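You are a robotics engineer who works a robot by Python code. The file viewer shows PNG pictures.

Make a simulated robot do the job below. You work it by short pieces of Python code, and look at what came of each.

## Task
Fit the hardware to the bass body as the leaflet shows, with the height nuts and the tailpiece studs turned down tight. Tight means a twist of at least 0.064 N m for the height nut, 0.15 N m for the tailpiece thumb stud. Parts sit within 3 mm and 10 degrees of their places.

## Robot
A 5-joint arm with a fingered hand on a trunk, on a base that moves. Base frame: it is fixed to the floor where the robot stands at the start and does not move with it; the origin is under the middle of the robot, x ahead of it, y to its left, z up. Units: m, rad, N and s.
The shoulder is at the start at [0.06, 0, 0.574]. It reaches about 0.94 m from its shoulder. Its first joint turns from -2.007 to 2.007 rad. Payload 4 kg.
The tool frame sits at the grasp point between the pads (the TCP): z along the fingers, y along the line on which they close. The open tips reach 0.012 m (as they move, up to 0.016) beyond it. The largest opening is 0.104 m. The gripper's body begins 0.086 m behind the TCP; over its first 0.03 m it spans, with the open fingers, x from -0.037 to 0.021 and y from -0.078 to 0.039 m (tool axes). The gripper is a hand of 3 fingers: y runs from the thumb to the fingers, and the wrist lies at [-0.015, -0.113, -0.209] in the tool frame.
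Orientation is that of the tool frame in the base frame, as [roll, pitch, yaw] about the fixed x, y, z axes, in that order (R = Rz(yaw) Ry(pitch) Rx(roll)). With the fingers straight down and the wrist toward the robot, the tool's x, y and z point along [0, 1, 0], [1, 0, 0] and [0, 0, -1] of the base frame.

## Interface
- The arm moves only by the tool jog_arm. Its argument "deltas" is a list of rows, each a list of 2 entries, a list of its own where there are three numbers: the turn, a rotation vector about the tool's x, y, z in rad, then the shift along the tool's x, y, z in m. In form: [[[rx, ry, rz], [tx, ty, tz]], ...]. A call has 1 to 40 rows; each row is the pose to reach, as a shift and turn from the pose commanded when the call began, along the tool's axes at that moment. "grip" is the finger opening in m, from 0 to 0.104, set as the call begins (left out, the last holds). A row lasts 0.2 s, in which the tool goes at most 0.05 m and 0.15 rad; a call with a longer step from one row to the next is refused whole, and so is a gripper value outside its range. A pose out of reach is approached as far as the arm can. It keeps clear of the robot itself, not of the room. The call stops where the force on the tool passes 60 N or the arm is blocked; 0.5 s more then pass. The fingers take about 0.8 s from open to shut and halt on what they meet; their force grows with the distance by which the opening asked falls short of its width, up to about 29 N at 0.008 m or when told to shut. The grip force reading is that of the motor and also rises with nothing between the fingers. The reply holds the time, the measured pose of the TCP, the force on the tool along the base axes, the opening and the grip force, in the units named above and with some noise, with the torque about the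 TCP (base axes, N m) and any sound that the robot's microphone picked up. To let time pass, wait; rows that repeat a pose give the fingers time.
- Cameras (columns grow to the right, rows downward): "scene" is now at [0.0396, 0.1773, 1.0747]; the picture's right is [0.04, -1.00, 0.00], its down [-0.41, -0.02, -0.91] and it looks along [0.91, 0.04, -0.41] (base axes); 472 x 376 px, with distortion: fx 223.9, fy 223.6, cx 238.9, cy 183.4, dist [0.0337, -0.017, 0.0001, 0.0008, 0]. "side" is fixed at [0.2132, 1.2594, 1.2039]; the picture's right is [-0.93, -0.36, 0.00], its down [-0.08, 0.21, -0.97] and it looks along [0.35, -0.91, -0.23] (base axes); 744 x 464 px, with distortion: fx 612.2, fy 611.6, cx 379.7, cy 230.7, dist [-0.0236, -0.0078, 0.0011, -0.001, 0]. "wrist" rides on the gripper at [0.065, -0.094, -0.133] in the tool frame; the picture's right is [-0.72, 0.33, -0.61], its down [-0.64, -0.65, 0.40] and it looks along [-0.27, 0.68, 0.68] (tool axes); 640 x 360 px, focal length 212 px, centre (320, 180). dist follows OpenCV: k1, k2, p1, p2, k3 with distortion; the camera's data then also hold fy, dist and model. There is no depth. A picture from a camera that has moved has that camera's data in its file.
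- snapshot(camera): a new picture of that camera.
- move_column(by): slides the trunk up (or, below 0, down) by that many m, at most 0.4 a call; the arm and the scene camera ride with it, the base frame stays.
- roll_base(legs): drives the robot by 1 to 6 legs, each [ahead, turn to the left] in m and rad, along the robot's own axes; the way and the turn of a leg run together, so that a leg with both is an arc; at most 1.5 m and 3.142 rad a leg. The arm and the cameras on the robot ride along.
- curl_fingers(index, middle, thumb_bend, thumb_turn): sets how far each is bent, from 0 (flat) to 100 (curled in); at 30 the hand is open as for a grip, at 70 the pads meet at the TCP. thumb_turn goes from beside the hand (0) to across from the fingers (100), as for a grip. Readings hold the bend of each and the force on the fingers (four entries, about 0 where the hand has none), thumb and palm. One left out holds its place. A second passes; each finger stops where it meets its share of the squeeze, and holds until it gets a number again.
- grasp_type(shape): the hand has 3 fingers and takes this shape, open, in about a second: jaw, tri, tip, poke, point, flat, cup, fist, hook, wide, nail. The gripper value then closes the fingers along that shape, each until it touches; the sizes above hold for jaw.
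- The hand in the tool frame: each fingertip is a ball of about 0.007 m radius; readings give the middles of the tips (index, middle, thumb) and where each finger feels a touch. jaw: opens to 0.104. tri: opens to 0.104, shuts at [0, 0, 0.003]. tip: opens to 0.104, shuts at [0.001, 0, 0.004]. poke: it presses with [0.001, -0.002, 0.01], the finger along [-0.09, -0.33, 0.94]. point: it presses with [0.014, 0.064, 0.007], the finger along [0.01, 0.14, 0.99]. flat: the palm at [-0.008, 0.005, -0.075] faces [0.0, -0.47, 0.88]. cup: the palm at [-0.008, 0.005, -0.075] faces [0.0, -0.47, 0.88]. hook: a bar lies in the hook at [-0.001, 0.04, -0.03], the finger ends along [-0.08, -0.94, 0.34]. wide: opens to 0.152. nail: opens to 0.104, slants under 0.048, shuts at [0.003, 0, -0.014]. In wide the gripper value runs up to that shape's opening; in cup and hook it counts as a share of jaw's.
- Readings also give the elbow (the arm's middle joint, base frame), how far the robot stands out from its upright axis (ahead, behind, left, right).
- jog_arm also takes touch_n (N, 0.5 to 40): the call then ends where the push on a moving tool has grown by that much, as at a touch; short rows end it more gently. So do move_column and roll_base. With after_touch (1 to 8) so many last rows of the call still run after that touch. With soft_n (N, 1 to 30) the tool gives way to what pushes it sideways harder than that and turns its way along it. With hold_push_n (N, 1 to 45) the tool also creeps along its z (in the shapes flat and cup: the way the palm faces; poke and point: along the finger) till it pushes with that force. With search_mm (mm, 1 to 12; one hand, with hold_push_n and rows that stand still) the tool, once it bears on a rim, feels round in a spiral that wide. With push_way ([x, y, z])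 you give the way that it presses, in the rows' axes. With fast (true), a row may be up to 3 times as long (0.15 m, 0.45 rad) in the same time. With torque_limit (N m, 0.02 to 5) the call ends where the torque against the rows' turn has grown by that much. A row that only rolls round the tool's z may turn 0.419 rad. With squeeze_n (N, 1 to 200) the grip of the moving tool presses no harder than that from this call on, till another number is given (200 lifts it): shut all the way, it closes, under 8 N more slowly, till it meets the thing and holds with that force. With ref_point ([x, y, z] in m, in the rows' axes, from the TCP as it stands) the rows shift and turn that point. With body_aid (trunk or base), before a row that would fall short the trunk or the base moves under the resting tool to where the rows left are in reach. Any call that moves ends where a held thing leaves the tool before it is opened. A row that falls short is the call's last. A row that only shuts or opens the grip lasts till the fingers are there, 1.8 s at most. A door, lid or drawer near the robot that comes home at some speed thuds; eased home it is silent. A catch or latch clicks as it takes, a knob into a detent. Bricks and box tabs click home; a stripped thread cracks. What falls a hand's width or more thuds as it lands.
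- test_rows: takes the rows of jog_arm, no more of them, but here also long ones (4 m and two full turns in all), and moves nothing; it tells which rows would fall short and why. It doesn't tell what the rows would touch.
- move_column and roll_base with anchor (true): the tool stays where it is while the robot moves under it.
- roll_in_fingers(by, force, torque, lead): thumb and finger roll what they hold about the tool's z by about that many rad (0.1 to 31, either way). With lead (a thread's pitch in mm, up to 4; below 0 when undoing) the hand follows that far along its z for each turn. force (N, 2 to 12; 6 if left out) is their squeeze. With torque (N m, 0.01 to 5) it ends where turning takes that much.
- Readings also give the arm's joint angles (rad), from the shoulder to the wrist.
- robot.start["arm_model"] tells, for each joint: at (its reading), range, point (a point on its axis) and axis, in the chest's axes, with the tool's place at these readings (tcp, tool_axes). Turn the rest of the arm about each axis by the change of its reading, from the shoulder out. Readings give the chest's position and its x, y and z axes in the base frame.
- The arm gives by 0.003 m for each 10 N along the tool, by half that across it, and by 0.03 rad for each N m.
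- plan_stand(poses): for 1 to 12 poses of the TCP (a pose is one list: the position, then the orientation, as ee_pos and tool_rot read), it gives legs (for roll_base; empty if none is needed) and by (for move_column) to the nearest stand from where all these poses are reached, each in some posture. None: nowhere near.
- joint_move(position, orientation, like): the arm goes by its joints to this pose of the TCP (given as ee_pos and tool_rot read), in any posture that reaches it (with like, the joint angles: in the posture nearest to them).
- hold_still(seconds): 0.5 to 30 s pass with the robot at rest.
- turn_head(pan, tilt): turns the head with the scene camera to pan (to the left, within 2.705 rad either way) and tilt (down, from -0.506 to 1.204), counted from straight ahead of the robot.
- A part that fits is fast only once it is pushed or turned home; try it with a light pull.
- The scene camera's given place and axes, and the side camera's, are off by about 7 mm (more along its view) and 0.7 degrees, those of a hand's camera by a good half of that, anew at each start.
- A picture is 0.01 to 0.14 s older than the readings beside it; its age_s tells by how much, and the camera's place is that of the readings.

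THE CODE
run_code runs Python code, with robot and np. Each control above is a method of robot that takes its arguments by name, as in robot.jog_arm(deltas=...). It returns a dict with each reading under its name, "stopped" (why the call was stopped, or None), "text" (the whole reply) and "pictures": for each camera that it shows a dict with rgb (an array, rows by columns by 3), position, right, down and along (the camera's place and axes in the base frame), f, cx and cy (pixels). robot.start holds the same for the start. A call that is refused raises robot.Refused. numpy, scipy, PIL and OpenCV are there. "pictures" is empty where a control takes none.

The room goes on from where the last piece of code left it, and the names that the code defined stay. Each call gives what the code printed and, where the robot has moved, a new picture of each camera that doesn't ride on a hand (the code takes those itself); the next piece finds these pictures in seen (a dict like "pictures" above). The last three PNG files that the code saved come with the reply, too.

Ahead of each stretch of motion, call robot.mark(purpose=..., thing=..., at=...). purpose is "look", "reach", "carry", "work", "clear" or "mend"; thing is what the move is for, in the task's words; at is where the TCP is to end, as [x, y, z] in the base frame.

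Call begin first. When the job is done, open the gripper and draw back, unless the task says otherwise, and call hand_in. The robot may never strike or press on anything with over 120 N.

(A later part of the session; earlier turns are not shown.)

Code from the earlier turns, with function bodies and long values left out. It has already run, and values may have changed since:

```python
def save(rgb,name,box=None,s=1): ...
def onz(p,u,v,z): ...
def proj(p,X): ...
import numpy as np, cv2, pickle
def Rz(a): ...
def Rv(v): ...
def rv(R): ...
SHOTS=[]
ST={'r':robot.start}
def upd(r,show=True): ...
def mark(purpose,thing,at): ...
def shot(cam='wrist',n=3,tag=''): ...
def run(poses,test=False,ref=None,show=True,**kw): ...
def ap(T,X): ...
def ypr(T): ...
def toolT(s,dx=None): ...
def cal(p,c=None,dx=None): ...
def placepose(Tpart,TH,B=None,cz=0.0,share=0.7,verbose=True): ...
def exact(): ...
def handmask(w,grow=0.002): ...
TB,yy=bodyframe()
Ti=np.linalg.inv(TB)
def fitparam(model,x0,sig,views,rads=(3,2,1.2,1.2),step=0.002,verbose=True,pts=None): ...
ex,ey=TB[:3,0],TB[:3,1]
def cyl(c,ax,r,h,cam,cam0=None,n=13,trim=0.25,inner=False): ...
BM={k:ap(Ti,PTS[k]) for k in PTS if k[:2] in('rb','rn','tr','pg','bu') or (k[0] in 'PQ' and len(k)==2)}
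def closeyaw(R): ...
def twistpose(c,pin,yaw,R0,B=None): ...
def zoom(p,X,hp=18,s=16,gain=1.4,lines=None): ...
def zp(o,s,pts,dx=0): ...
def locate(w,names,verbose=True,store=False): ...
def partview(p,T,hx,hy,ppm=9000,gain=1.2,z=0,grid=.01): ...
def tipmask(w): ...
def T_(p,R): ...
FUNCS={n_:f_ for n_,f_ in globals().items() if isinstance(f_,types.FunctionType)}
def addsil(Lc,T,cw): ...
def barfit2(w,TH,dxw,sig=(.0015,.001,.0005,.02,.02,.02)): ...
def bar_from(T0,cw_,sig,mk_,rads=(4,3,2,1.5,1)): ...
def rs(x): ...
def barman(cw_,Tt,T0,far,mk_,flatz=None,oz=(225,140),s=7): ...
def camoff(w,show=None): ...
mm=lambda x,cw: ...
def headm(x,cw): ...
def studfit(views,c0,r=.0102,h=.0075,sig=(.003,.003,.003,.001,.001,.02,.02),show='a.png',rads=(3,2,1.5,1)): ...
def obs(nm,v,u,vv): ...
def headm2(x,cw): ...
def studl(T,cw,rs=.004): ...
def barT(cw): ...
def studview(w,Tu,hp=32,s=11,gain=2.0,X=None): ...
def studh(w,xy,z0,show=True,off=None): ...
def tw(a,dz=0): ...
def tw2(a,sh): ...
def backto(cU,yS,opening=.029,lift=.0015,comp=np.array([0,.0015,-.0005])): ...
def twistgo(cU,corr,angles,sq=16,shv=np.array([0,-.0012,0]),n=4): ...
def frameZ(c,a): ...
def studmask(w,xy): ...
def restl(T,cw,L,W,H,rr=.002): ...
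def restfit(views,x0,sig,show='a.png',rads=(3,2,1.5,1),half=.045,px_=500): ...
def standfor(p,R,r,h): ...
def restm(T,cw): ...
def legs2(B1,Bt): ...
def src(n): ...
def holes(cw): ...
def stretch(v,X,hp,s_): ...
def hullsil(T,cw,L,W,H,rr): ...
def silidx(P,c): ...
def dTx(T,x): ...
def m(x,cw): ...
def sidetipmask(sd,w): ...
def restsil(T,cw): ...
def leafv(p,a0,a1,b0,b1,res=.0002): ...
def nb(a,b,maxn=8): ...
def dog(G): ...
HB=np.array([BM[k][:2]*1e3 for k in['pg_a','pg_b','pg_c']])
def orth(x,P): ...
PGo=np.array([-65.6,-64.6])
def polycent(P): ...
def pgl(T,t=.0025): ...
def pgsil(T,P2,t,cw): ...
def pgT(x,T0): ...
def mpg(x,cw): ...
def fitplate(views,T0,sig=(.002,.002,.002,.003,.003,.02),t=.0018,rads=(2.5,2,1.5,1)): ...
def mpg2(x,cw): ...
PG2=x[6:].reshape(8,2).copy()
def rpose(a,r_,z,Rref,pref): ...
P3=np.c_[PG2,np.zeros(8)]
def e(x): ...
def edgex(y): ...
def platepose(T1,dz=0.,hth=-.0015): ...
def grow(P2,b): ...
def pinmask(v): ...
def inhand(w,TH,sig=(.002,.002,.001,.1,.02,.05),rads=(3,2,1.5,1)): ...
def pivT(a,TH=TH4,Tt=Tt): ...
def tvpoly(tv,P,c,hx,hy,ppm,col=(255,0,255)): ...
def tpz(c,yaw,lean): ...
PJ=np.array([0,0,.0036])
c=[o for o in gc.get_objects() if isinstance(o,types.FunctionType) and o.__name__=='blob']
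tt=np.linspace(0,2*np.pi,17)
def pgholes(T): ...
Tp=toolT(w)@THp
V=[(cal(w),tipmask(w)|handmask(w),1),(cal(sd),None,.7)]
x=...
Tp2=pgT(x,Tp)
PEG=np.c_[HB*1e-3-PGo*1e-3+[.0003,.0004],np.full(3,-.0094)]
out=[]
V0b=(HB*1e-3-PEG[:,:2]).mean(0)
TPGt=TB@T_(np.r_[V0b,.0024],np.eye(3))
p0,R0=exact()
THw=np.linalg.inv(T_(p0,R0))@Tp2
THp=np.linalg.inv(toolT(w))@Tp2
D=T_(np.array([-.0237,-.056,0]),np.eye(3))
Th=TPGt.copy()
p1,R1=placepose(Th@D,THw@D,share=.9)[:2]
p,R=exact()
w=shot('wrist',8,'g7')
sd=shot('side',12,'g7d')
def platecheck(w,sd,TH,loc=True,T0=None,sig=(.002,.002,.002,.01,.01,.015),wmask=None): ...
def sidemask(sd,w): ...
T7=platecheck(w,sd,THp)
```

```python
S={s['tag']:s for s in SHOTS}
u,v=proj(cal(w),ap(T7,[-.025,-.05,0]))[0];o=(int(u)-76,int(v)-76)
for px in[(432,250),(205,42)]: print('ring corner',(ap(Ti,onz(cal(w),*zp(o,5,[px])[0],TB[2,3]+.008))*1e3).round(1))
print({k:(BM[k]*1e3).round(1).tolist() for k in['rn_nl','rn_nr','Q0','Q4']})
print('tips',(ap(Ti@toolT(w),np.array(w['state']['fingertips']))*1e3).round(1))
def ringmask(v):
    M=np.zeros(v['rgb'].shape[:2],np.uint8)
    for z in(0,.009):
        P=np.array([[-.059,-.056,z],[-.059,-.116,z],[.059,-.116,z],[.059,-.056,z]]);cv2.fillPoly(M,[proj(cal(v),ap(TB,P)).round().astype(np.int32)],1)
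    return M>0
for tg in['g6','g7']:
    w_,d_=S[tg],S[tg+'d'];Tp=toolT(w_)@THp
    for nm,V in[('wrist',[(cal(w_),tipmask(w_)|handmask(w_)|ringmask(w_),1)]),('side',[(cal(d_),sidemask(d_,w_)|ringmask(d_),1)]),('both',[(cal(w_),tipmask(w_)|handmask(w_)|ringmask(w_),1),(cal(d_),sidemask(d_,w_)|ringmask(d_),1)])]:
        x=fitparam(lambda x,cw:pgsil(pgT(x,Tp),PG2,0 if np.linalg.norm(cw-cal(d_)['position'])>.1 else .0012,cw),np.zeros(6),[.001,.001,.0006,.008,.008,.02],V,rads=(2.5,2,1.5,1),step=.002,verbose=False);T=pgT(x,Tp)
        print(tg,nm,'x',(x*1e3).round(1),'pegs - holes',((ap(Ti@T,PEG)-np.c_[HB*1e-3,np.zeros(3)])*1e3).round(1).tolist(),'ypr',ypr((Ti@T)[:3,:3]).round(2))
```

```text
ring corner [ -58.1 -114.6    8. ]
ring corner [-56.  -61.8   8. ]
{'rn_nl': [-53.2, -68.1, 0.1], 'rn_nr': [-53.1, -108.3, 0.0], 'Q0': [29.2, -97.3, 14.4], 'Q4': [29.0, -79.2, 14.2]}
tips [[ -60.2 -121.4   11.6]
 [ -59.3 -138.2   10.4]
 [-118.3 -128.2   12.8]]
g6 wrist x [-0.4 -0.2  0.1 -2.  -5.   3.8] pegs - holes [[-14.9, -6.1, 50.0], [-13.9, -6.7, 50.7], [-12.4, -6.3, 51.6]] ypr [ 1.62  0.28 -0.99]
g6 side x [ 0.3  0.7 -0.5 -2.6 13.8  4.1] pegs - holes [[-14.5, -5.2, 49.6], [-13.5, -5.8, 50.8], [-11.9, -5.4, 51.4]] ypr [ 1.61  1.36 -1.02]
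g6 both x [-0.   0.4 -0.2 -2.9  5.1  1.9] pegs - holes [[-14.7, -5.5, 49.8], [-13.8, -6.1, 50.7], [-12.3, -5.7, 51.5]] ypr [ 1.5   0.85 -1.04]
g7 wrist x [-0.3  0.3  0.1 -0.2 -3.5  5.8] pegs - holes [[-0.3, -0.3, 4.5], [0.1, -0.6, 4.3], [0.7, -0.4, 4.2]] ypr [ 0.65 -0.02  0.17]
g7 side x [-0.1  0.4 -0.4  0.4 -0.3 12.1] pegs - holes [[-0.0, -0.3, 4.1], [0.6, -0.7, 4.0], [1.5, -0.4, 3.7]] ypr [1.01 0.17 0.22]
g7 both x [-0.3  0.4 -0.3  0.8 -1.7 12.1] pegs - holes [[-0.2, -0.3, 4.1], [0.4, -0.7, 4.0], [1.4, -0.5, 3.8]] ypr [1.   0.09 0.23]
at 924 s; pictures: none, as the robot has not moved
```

```python
T7b=T7@D@T_(np.zeros(3),Rz(np.radians(-.1)))@np.linalg.inv(D)
p0,R0=exact();THw=np.linalg.inv(T_(p0,R0))@T7b
Th=TPGt.copy();Th[2,3]+=.0072
p1,R1=placepose(Th@D,THw@D,share=.95)[:2]
print((p1-p0)*1e3,(ap(Ti@T_(p1,R1)@THw,PEG)*1e3).round(1))
mark('work','pickguard',p1-[0,0,.007])
r=run([(p1+[0,0,h],R1) for h in(.003,.002,.001,0,-.001,-.002,-.003,-.004,-.005)],ref=(p0,R0),touch_n=3.5)
p,R=exact();print('at',(p-p1)*1e3,r['touch'],r['finger forces'] if 'finger forces' in r else '')
print('   by joints',((ap(Ti@T_(p,R)@THw,PEG)-np.c_[HB*1e-3,np.zeros(3)])*1e3).round(2).tolist())
w=shot('wrist',8,'g8');sd=shot('side',12,'g8d')
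_sm=sidemask
def platecheck(w,sd,TH,loc=True,T0=None,sig=(.001,.001,.001,.01,.01,.015)):
    if loc:
        locate(w,['Q0','Q1','Q2','Q4','Q5','Q6'],verbose=False)
    Tp=toolT(w)@TH if T0 is None else T0
    V=[(cal(w),tipmask(w)|handmask(w)|ringmask(w),1),(cal(sd),sidemask(sd,w)|ringmask(sd),.8)]
    x=fitparam(lambda x,cw:pgsil(pgT(x,Tp),PG2,0 if np.linalg.norm(cw-cal(sd)['position'])>.1 else .0012,cw),np.zeros(6),list(sig),V,rads=(2.5,2,1.5,1),step=.002);T=pgT(x,Tp)
    print('   pegs - holes',((ap(Ti@T,PEG)-np.c_[HB*1e-3,np.zeros(3)])*1e3).round(2).tolist(),'ypr',ypr((Ti@T)[:3,:3]).round(2))
    save(np.hstack([np.asarray(zoom(v,ap(T,[-.025,-.05,0]),hp,s_,1.,lambda cw:pgsil(T,PG2,0,cw)+pgholes(TB))[0])[:756] for v,hp,s_ in[(w,76,5),(sd,54,7)]]),'a.png')
    return T
T8_=platecheck(w,sd,np.linalg.inv(toolT(S['g7']))@T7)
```

```text
tilt 0.80 yaw 0.06 deg left
[-0.5258  0.4813 -4.2006] [[ -80.1  -78.2    0.6]
 [-102.1 -112.2    0.1]
 [ -88.1 -168.3   -0.7]]
t 925.5 F [-1.0, 0.8, -0.1] T [0.0, -0.03, -0.06] gap 0.0415 gf 7.6 ff [5.5, 2.7, 0.1, 0.1, 7.2] q [1.136 0.267 2.014 0.216 0.054] B [-0.0226  0.6338  1.1317  0.9714]
   >> touch: [[0.0071, 0.0236, 0.0041], [-0.0123, 0.0218, 0.0045], [0.0, -0.0254, 0.0027]] | stopped in row 6: the force on the tool changed by as much as was asked; the commanded pose now lies on the row's line, as far along as the tool got
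   err mm [0.3853 0.3337 6.7753] rot deg [ 0.2404 -0.103  -0.0815]
at [-0.008   0.5958  1.3985] [[0.0071, 0.0236, 0.0041], [-0.0123, 0.0218, 0.0045], [0.0, -0.0254, 0.0027]] [5.5, 2.7, 0.1, 0.1, 7.2, 0.0]
   by joints [[0.0, 0.76, 2.18], [-0.0, 0.77, 1.55], [-0.02, 0.78, 0.61]]
   located 6 dx [-0.67 -0.19  0.48] res 1.32
   n 91 med px 0.20 x [  0.28   0.65   0.63   6.44   3.72 -11.83] +- [0.34 0.14 0.26 3.69 6.03 6.55]
   pegs - holes [[-0.16, 0.99, 2.29], [-0.51, 1.23, 1.53], [-1.1, 1.1, 0.17]] ypr [-0.6   0.12  1.35]
at 926 s; pictures: scene, side, a.png
```

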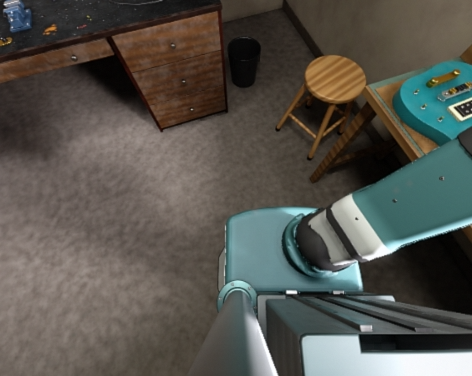

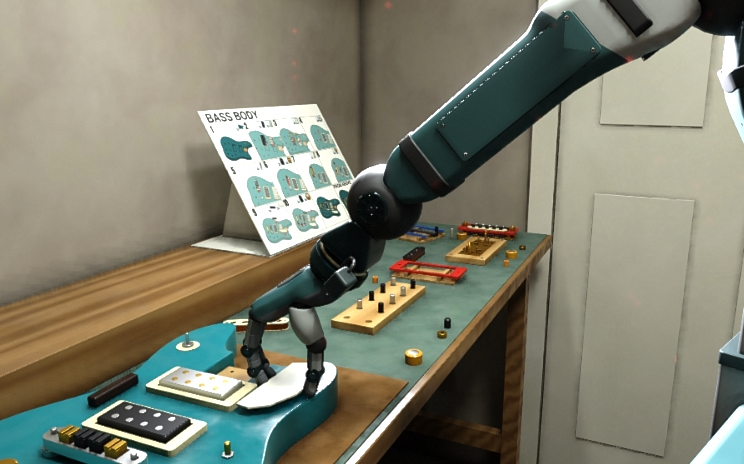

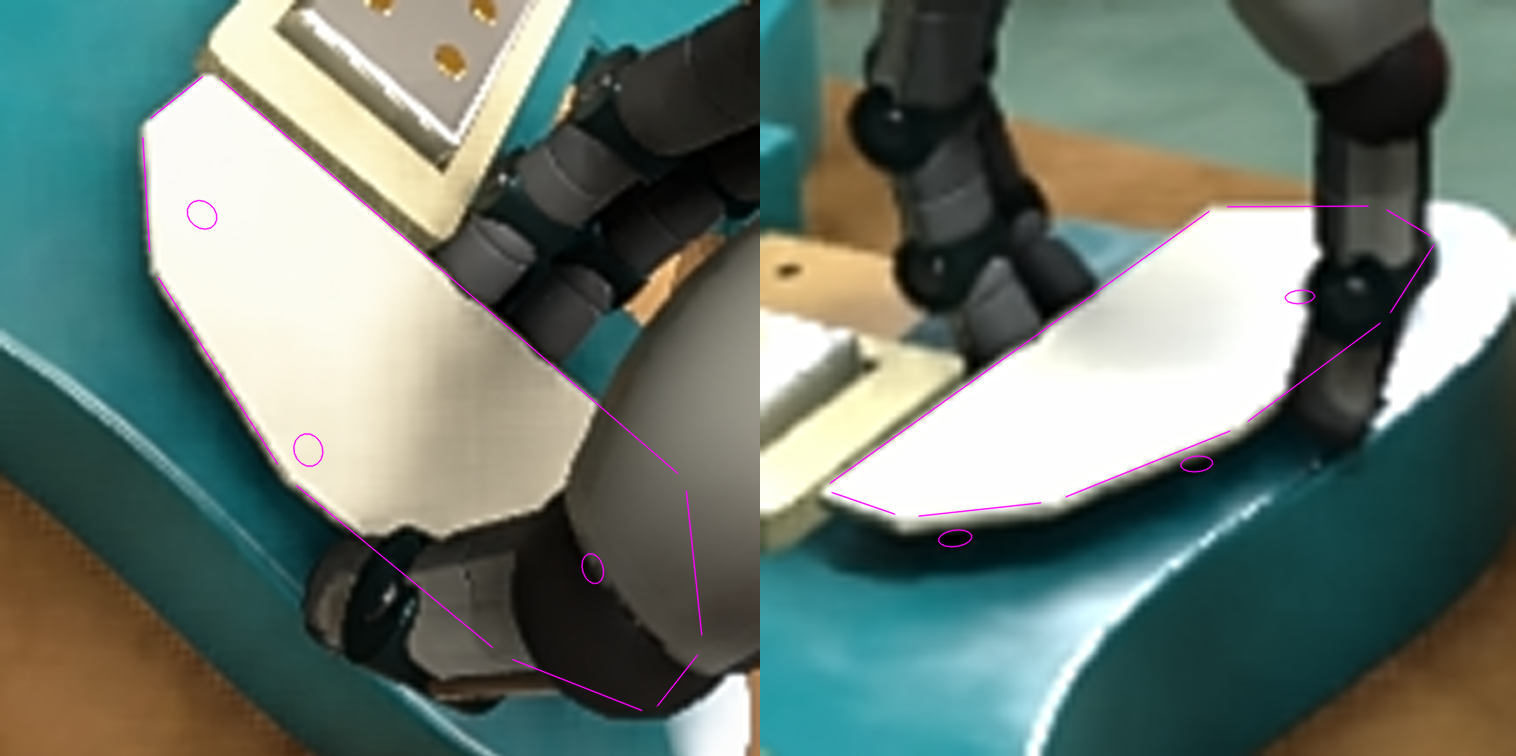

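```python
p0,R0=exact();c0=p0+R0@PJ
p1,R1,_=twistpose(c0+ex*.0003-ey*.0011,PJ,closeyaw(R0)+np.radians(.3),R0)
r=run([(p1+[0,0,h],R1) for h in(0,-.0007,-.0015,-.0025,-.0035,-.0045,-.0055,-.0065)],ref=(p0,R0),touch_n=4.5)
p,R=exact();print('at',(p-p0)*1e3,r['touch'],r['finger forces'])
w=shot('wrist',8,'g9');sd=shot('side',12,'g9d');S={s['tag']:s for s in SHOTS}
T9=platecheck(w,sd,np.linalg.inv(toolT(S['g8']))@T8_)
```

```text
t 927.3 F [-0.1, 0.3, 1.9] T [0.01, -0.03, -0.01] gap 0.0417 gf 7.3 ff [4.5, 3.4, 0.0, 0.0, 7.0] q [1.138 0.269 2.012 0.218 0.052] B [-0.0226  0.6339  1.1317  0.9714]
   >> touch: [[0.0068, 0.0218, 0.0045], [-0.012, 0.0232, 0.0063], [0.0008, -0.0261, 0.0029]] | stopped in row 6: the force on the tool changed by as much as was asked; the commanded pose now lies on the row's line, as far along as the tool got
   err mm [0.5657 1.5723 7.0783] rot deg [ 0.3619  0.017  -0.2984]
at [0.4056 0.4335 0.2352] [[0.0068, 0.0218, 0.0045], [-0.012, 0.0232, 0.0063], [0.0008, -0.0261, 0.0029]] [4.5, 3.4, 0.0, 0.0, 7.0, 0.0]
   located 6 dx [-1.41 -0.14 -0.04] res 0.51
   n 92 med px 0.18 x [ 0.72 -0.08 -0.41 -3.19 -0.41 -8.88] +- [0.36 0.14 0.28 3.51 5.88 6.29]
   pegs - holes [[0.72, 0.03, 2.05], [0.05, 0.48, 1.46], [-1.07, 0.22, 0.39]] ypr [-1.14  0.11  1.07]
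at 927 s; pictures: scene, side, a.png
```

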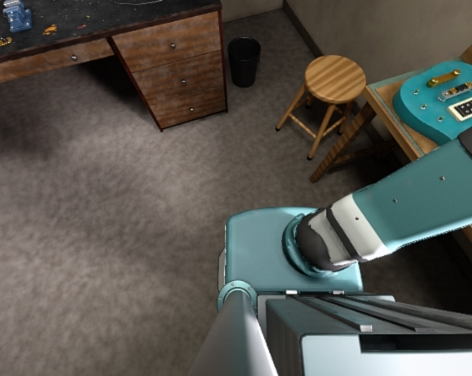

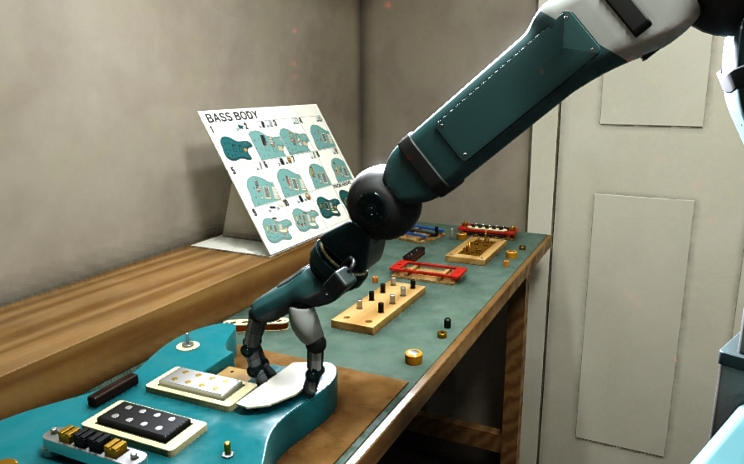

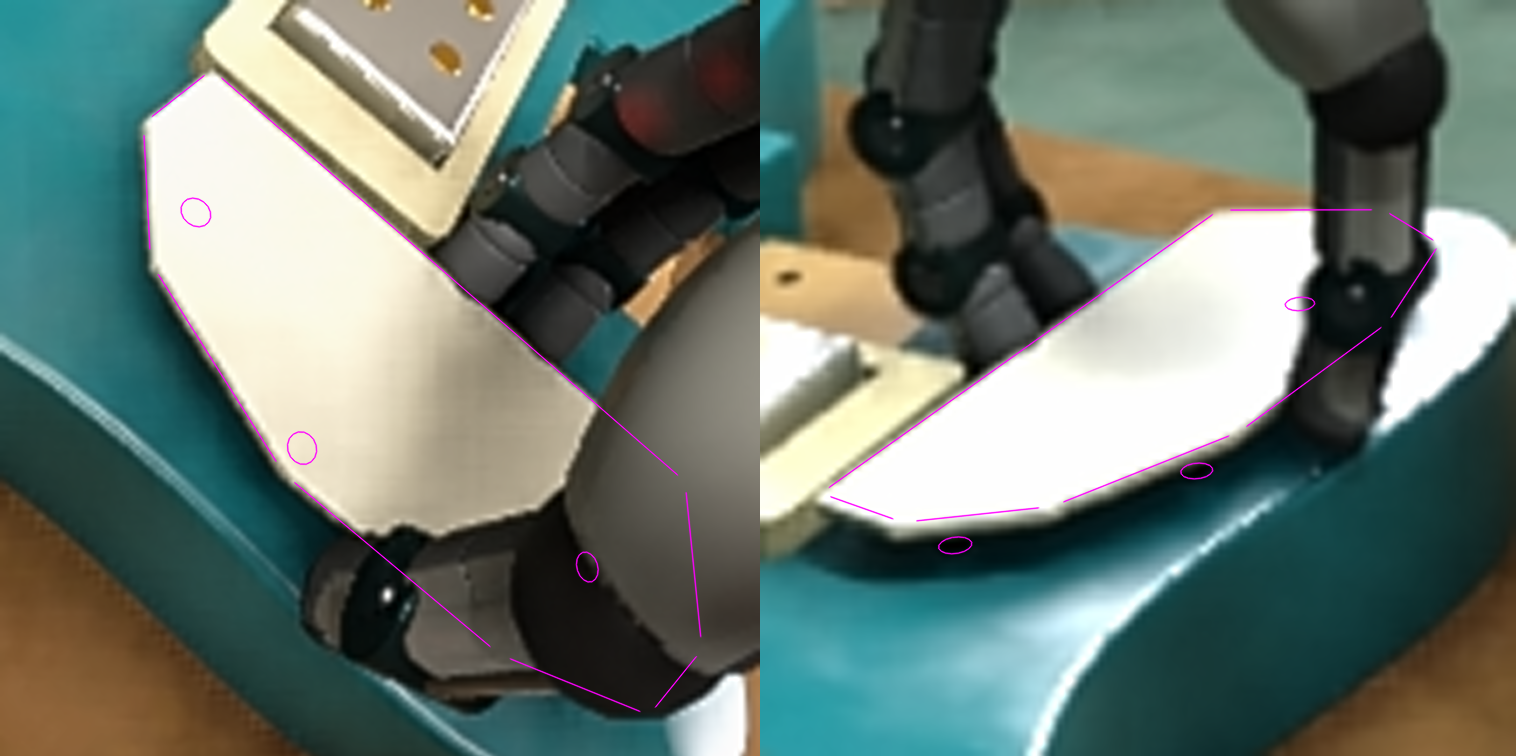

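```python
def pv(v,z,T=None,ppm=9000):
    Tv=TB@T_(np.array([-.085,-.125,z]),Rz(np.pi/2));im=partview(v,Tv,.075,.04,ppm,.9,grid=0)
    def draw(P,col):
        Q=ap(np.linalg.inv(Tv),P);cv2.polylines(im,[np.c_[(Q[:,0]+.075)*ppm,(.04-Q[:,1])*ppm].round().astype(np.int32)],True,col,1)
    draw(ap(TPGt,P3),(255,0,255))
    return im
save(np.vstack([pv(w,.0112),pv(sd,.0112)]),'b.png')
for nm,V in[('wrist',[(cal(w),tipmask(w)|handmask(w),1)]),('side',[(cal(sd),sidemask(sd,w),1)]),('both',[(cal(w),tipmask(w)|handmask(w),1),(cal(sd),sidemask(sd,w),1)])]:
    x=fitparam(lambda x,cw:pgsil(pgT(x,T9),PG2,0 if np.linalg.norm(cw-cal(sd)['position'])>.1 else .0012,cw),np.zeros(6),[.001,.001,.0006,.008,.008,.02],V,rads=(1.5,1.2,1),step=.002,verbose=False);T=pgT(x,T9)
    print(nm,'x',(x*1e3).round(1),'pegs - holes',((ap(Ti@T,PEG)-np.c_[HB*1e-3,np.zeros(3)])*1e3).round(1).tolist(),'ypr',ypr((Ti@T)[:3,:3]).round(2))
print(w['dx'])
```

```text
wrist x [-0.  -0.1  0.2  0.8 -3.6 -1.6] pegs - holes [[0.7, 0.0, 2.1], [-0.0, 0.5, 1.4], [-1.2, 0.2, 0.4]] ypr [-1.24 -0.1   1.12]
side x [ 0.1  0.4 -0.2 -2.7  6.7 -0.4] pegs - holes [[0.8, 0.4, 2.0], [0.1, 0.9, 1.6], [-1.1, 0.6, 0.6]] ypr [-1.16  0.5   0.91]
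both x [ 0.3 -0.  -0.3 -2.9  3.7 -2.7] pegs - holes [[1.0, 0.0, 1.8], [0.2, 0.5, 1.4], [-1.1, 0.2, 0.5]] ypr [-1.29  0.32  0.9 ]
[-0.0014 -0.0001 -0.      0.      0.      0.0001]
at 927 s; pictures: b.png
```

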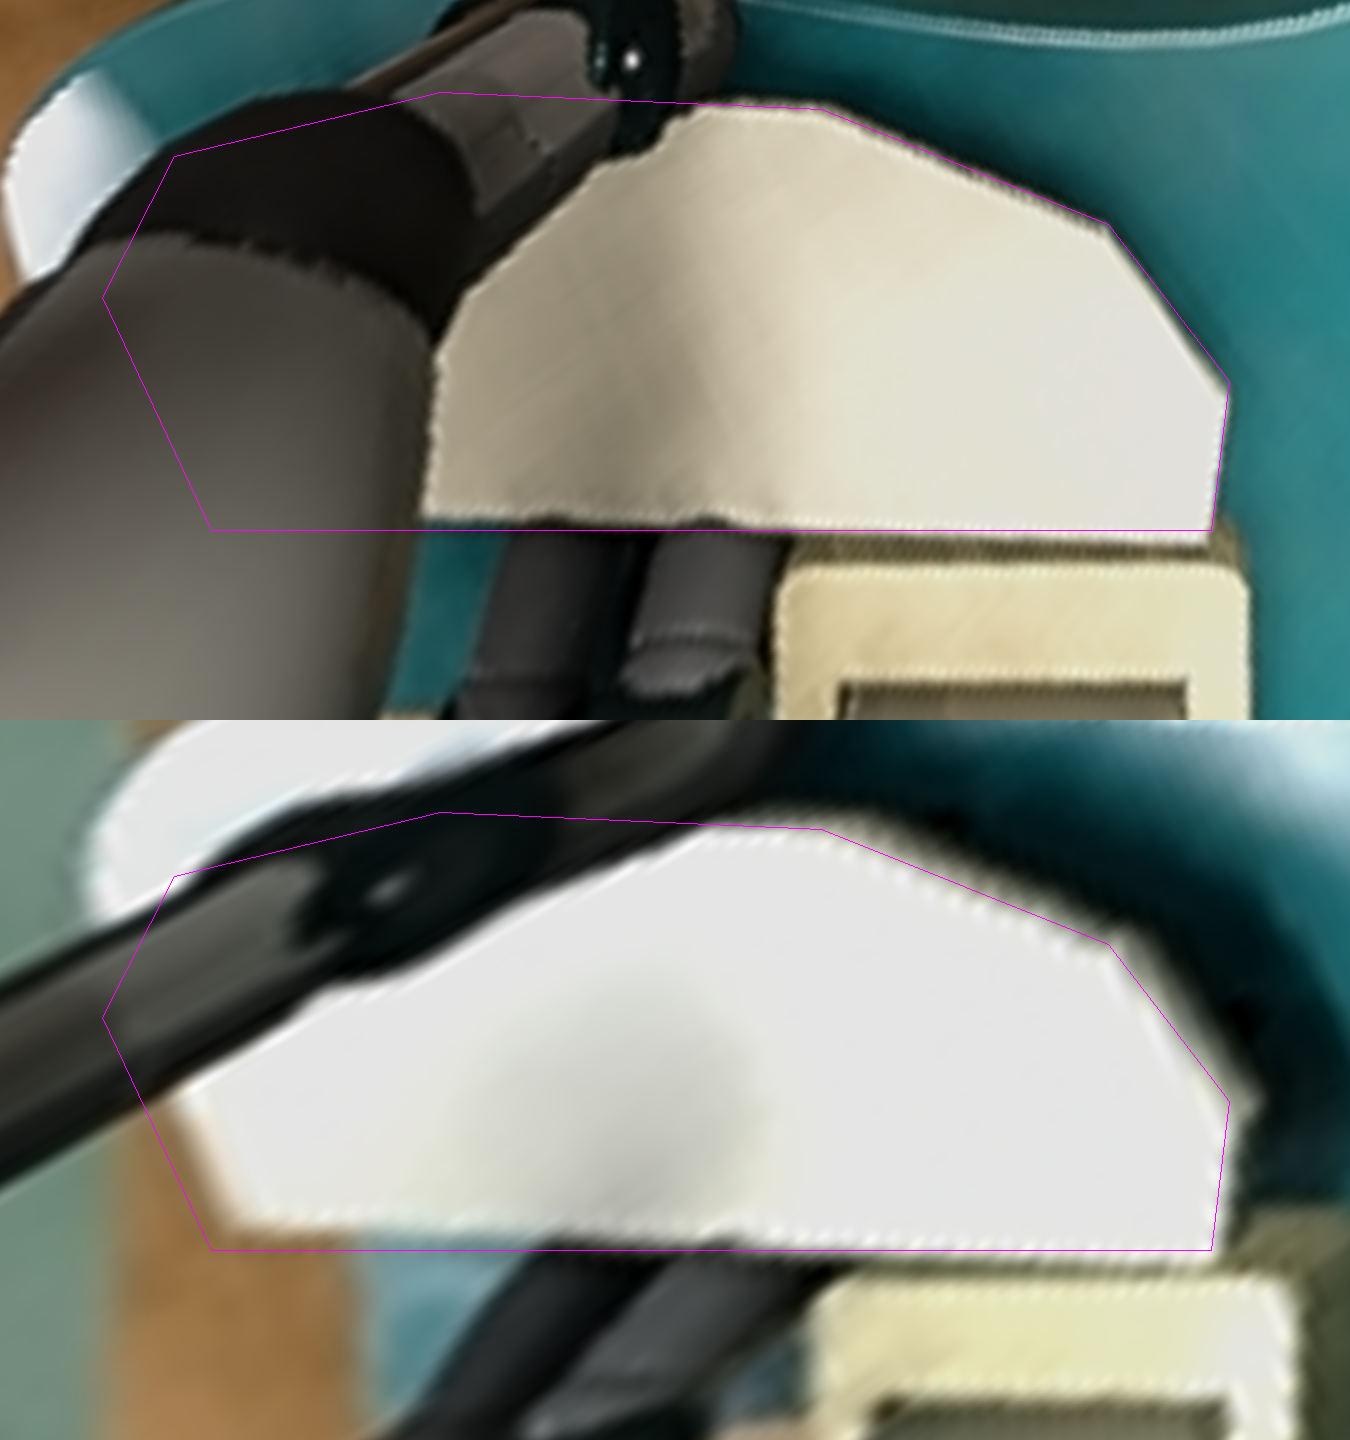

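```python
p0,R0=exact();c0=p0+R0@PJ
p1,R1,_=twistpose(c0-ey*.0004+[0,0,.0003],PJ,closeyaw(R0)+np.radians(.9),R0)
r=run([(p1+[0,0,.0006],R1),(p1,R1)],ref=(p0,R0))
p,R=exact();print('at',(p-p0)*1e3,np.degrees(closeyaw(R)-closeyaw(R0)),r['touch'],r['finger forces'])
w=shot('wrist',8,'g10');sd=shot('side',12,'g10d');S={s['tag']:s for s in SHOTS}
T10=platecheck(w,sd,np.linalg.inv(toolT(S['g9']))@T9)
save(np.vstack([pv(w,.0112),pv(sd,.0112)]),'a.png')
```

```text
t 927.9 F [-0.6, 2.7, -0.1] T [0.0, 0.0, -0.05] gap 0.0429 gf 6.3 ff [3.9, 1.8, 0.1, 0.0, 7.2] q [1.136 0.265 2.018 0.211 0.03 ] B [-0.0228  0.634   1.1317  0.9714]
   >> touch: [[0.0066, 0.0215, 0.0042], [-0.0099, 0.0224, 0.0041], [-0.0004, -0.0264, 0.0033]]
   err mm [-0.1677 -0.1976  0.7482] rot deg [-0.0912 -0.3228  0.2751]
at [-0.8857  0.041   0.3129] 1.1004664640909083 [[0.0066, 0.0215, 0.0042], [-0.0099, 0.0224, 0.0041], [-0.0004, -0.0264, 0.0033]] [3.9, 1.8, 0.1, 0.0, 7.2, 0.0]
   located 6 dx [-0.59 -0.22 -0.12] res 0.55
   n 90 med px 0.20 x [ 0.5   0.3   1.1  16.89  4.27 -4.52] +- [0.34 0.14 0.28 3.83 6.04 6.4 ]
   pegs - holes [[-0.88, -0.05, 2.78], [-1.06, 0.08, 2.06], [-1.34, 0.02, 0.83]] ypr [-0.29  0.07  1.24]
at 928 s; pictures: scene, side, a.png
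```

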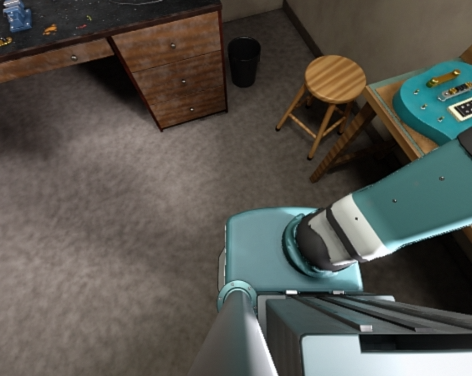

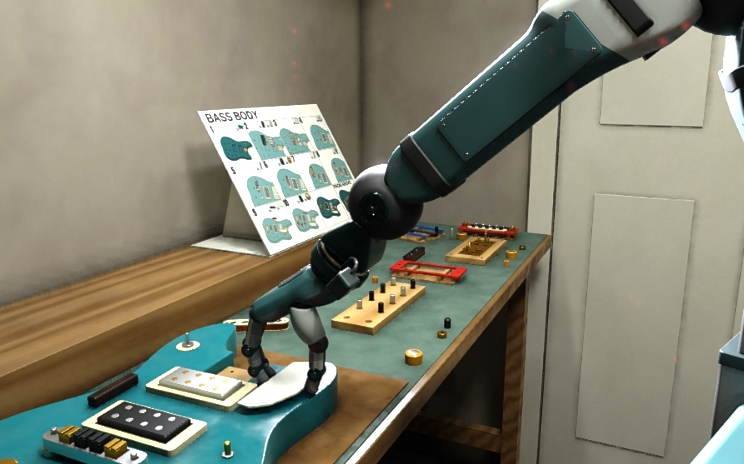

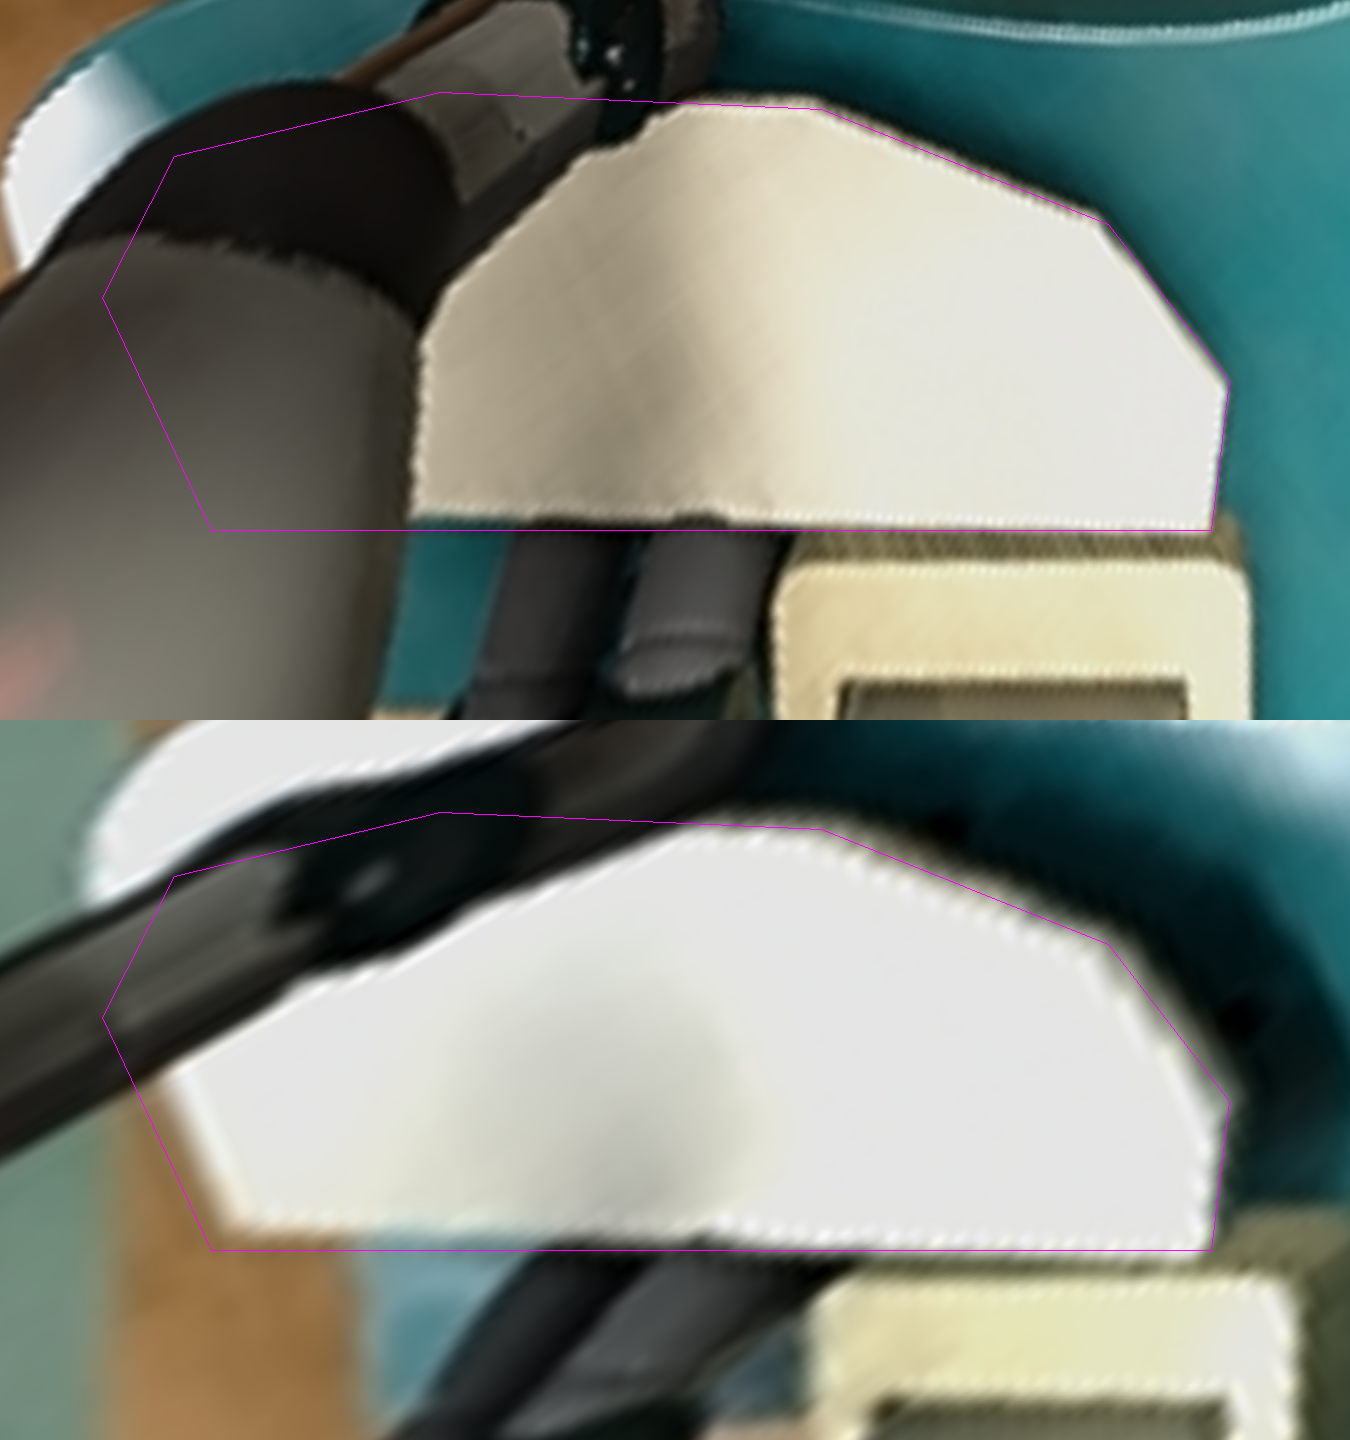

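```python
r=upd(robot.hold_still(seconds=.6));print(r['text'][:900])
sd=shot('side',16,'g11d');w=shot('wrist',8,'g11')
T11=platecheck(w,sd,np.linalg.inv(toolT(S['g10']))@T10)
out=[]
for i in(0,1):
    im,o=stretch(sd,ap(TB,np.r_[HB[i]*1e-3,0]),8,44)
    a=np.asarray(sd['rgb'],np.float32)[o[1]:o[1]+16,o[0]:o[0]+16];im=np.clip(cv2.resize(a,None,fx=44,fy=44,interpolation=cv2.INTER_CUBIC)*6,0,255).astype(np.uint8)
    ls=cyl(ap(T11,PEG[i]+[0,0,.007]),T11[:3,2],.0018,.007,cal(sd)['position'])[1:]+pgholes(TB)
    for l in ls:
        uv=(proj(cal(sd),l)-o+.5)*44-.5;cv2.polylines(im,[uv.round().astype(np.int32)],False,(255,0,255),1)
    out.append(im)
save(np.hstack(out),'b.png')
```

```text
t 928.5 F [-0.3, 1.8, 0.3] T [0.0, 0.02, -0.03] gap 0.0429 gf 6.8 ff [4.0, 1.9, 0.0, 0.0, 7.1] q [1.136 0.265 2.018 0.213 0.03 ] B [-0.0227  0.634   1.1317  0.9715]
   >> mean force: [-0.96, 2.34, 0.15] | touch: [[0.0061, 0.022, 0.0036], [-0.0102, 0.0217, 0.0048], [0.0001, -0.0262, 0.0029]]
t: 928.5
ee_pos: [0.5368, 0.7004, 0.8779]
tool_rot: [3.139, -0.017, 1.544]
contact_force: [-0.3, 1.8, 0.3]
mean force: [-0.96, 2.34, 0.15]
torque: [0.0, 0.02, -0.03]
finger_gap: 0.0429
grip_force: 6.8
shape: jaw
bend: [54.0, 54.0, 53.0, 100.0]
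finger forces: [4.0, 1.9, 0.0, 0.0, 7.1, 0.1]
fingertips: [[0.0059, 0.0268, 0.004], [-0.0097, 0.0279, 0.0037], [-0.0011, -0.0311, 0.0026]]
touch: [[0.0061, 0.022, 0.0036], [-0.0102, 0.0217, 0.0048], [0.0001, -0.0262, 0.0029]]
joint angles: [1.136, 0.265, 0.0, 2.018, 0.0, 0.213, 0.03]
elbow: [0.1312, 0.6845, 1.2913]
trunk travel left (down, up): [-0.485, 0.505]
robot x, y, heading: [-0.0204, 0.6352, 1.131]
stands out: [0.334, 0.286, 0.326, 0.542]
chest position: [-0.0227, 0.634, 0.9715]
chest axes: [[0.4251, 0.9051, -0.0001], [-0.9051, 0.4251, -0.0002], [-0.0001, 0.0002, 1.0]]
head pan, tilt: [0.002, 1.203]
   located 6 dx [-0.45 -0.19 -0.23] res 1.24
   n 89 med px 0.13 x [-0.03  0.    0.11  2.53 -0.04  1.66] +- [0.35 0.14 0.28 3.7  5.92 6.32]
   pegs - holes [[-0.94, 0.09, 2.87], [-1.06, 0.18, 2.09], [-1.26, 0.14, 0.71]] ypr [-0.2   0.11  1.39]
at 928 s; pictures: scene, side, a.png, b.png
```

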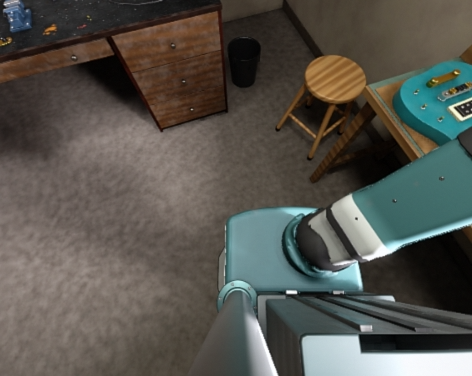

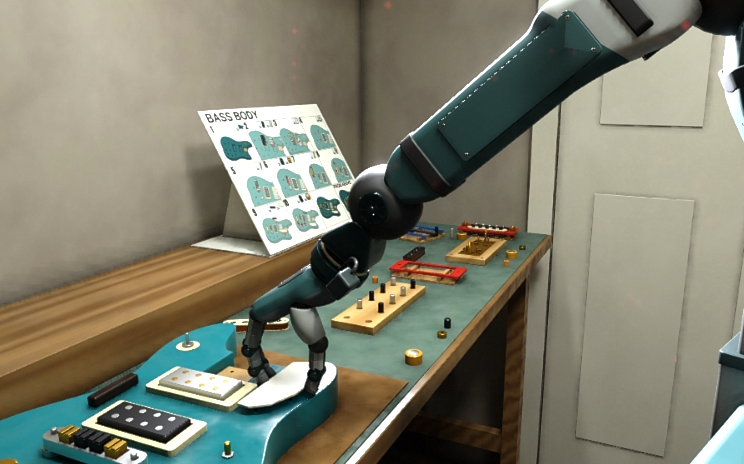

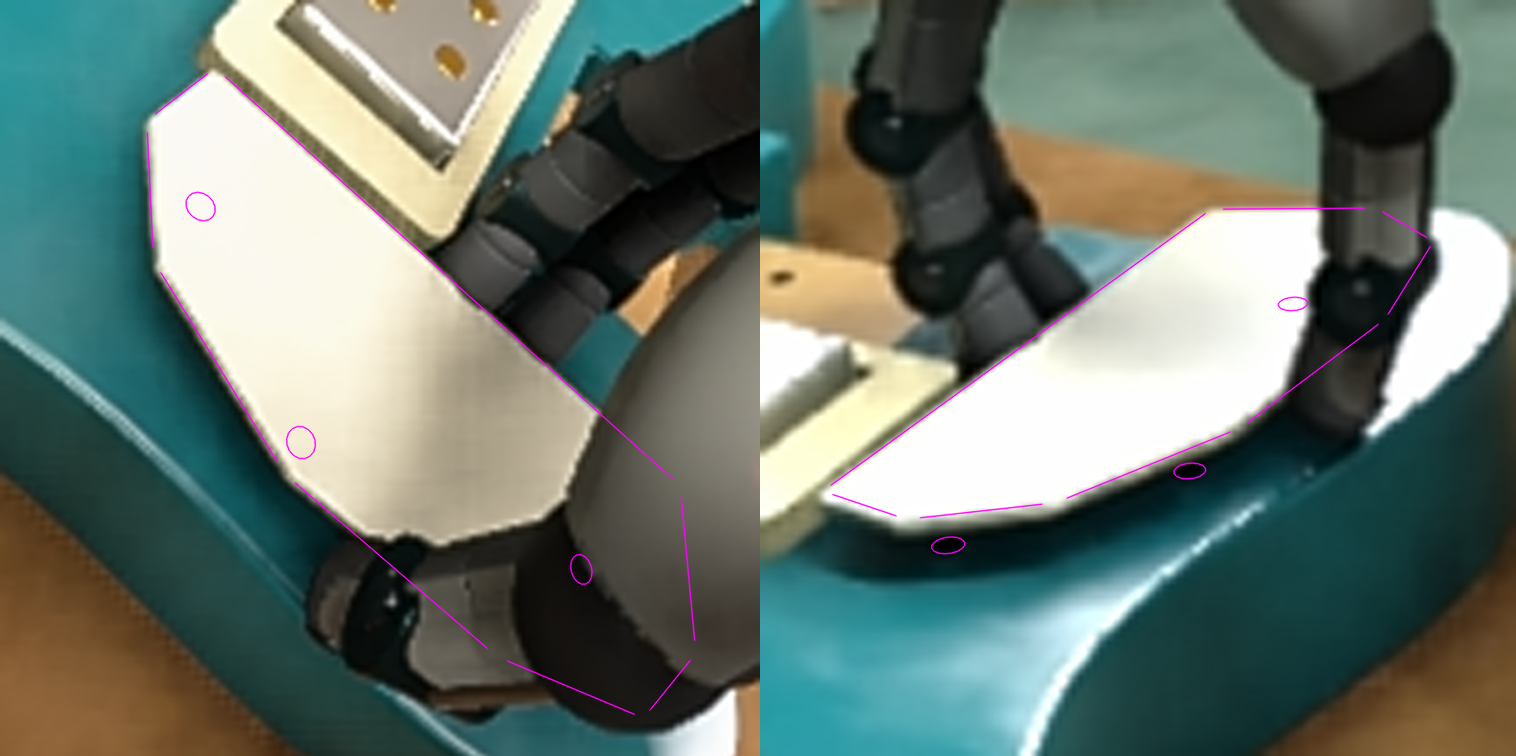

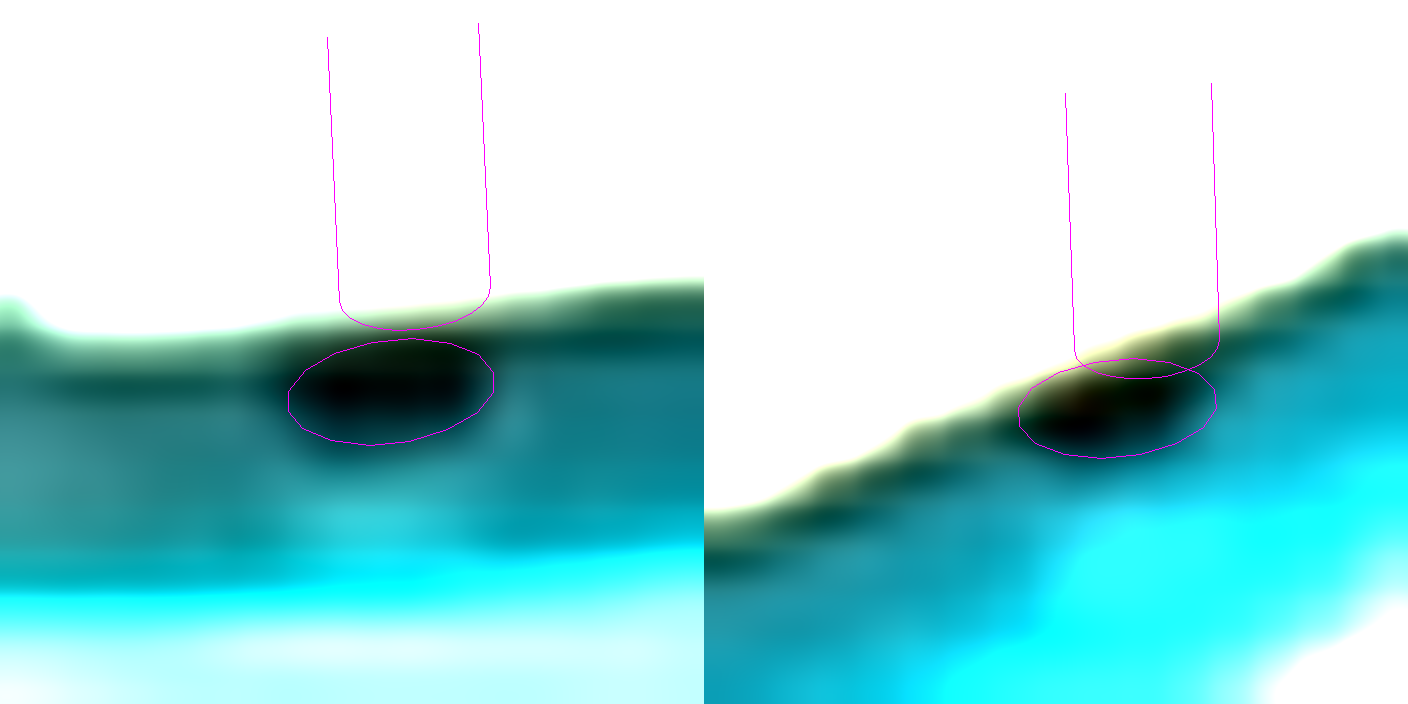

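```python
p0,R0=exact()
r=run([(p0,R0),(p0+[0,-.0004,.001],R0),(p0+[0,-.001,.006],R0),(p0+[0,-.001,.013],R0),(p0+[0,0,.017],R0)],ref=(p0,R0),grip=.052)
w=shot('wrist',8,'g12');sd=shot('side',16,'g12d')
T0=TPGt.copy();T0[2,3]+=.0065
T12=platecheck(w,sd,None,T0=T0,sig=(.001,.001,.002,.02,.02,.015))
save(np.vstack([pv(w,ap(Ti@T12,[-.024,-.06,0])[2]),pv(sd,ap(Ti@T12,[-.024,-.06,0])[2])]),'b.png')
```

```text
t 930.5 F [-0.5, -0.1, -0.5] T [0.0, 0.0, -0.02] gap 0.0517 gf 0.1 ff [0.1, 0.0, 0.0, 0.0, 0.1] q [1.136 0.237 1.997 0.258 0.03 ] B [-0.0227  0.6338  1.1317  0.9715]
   err mm [1.1881 2.3545 0.401 ] rot deg [-0.0193 -0.0976  0.0765]
   located 6 dx [-1.3  -0.19  0.36] res 0.49
   n 137 med px 0.10 x [-0.25  0.89  2.46  7.39  0.52 -7.2 ] +- [0.29 0.13 0.25 3.8  5.25 5.27]
   pegs - holes [[-0.35, 1.06, 1.67], [-0.59, 1.22, 1.43], [-1.0, 1.12, 1.01]] ypr [-0.41  0.03  0.42]
at 930 s; pictures: scene, side, a.png, b.png
```

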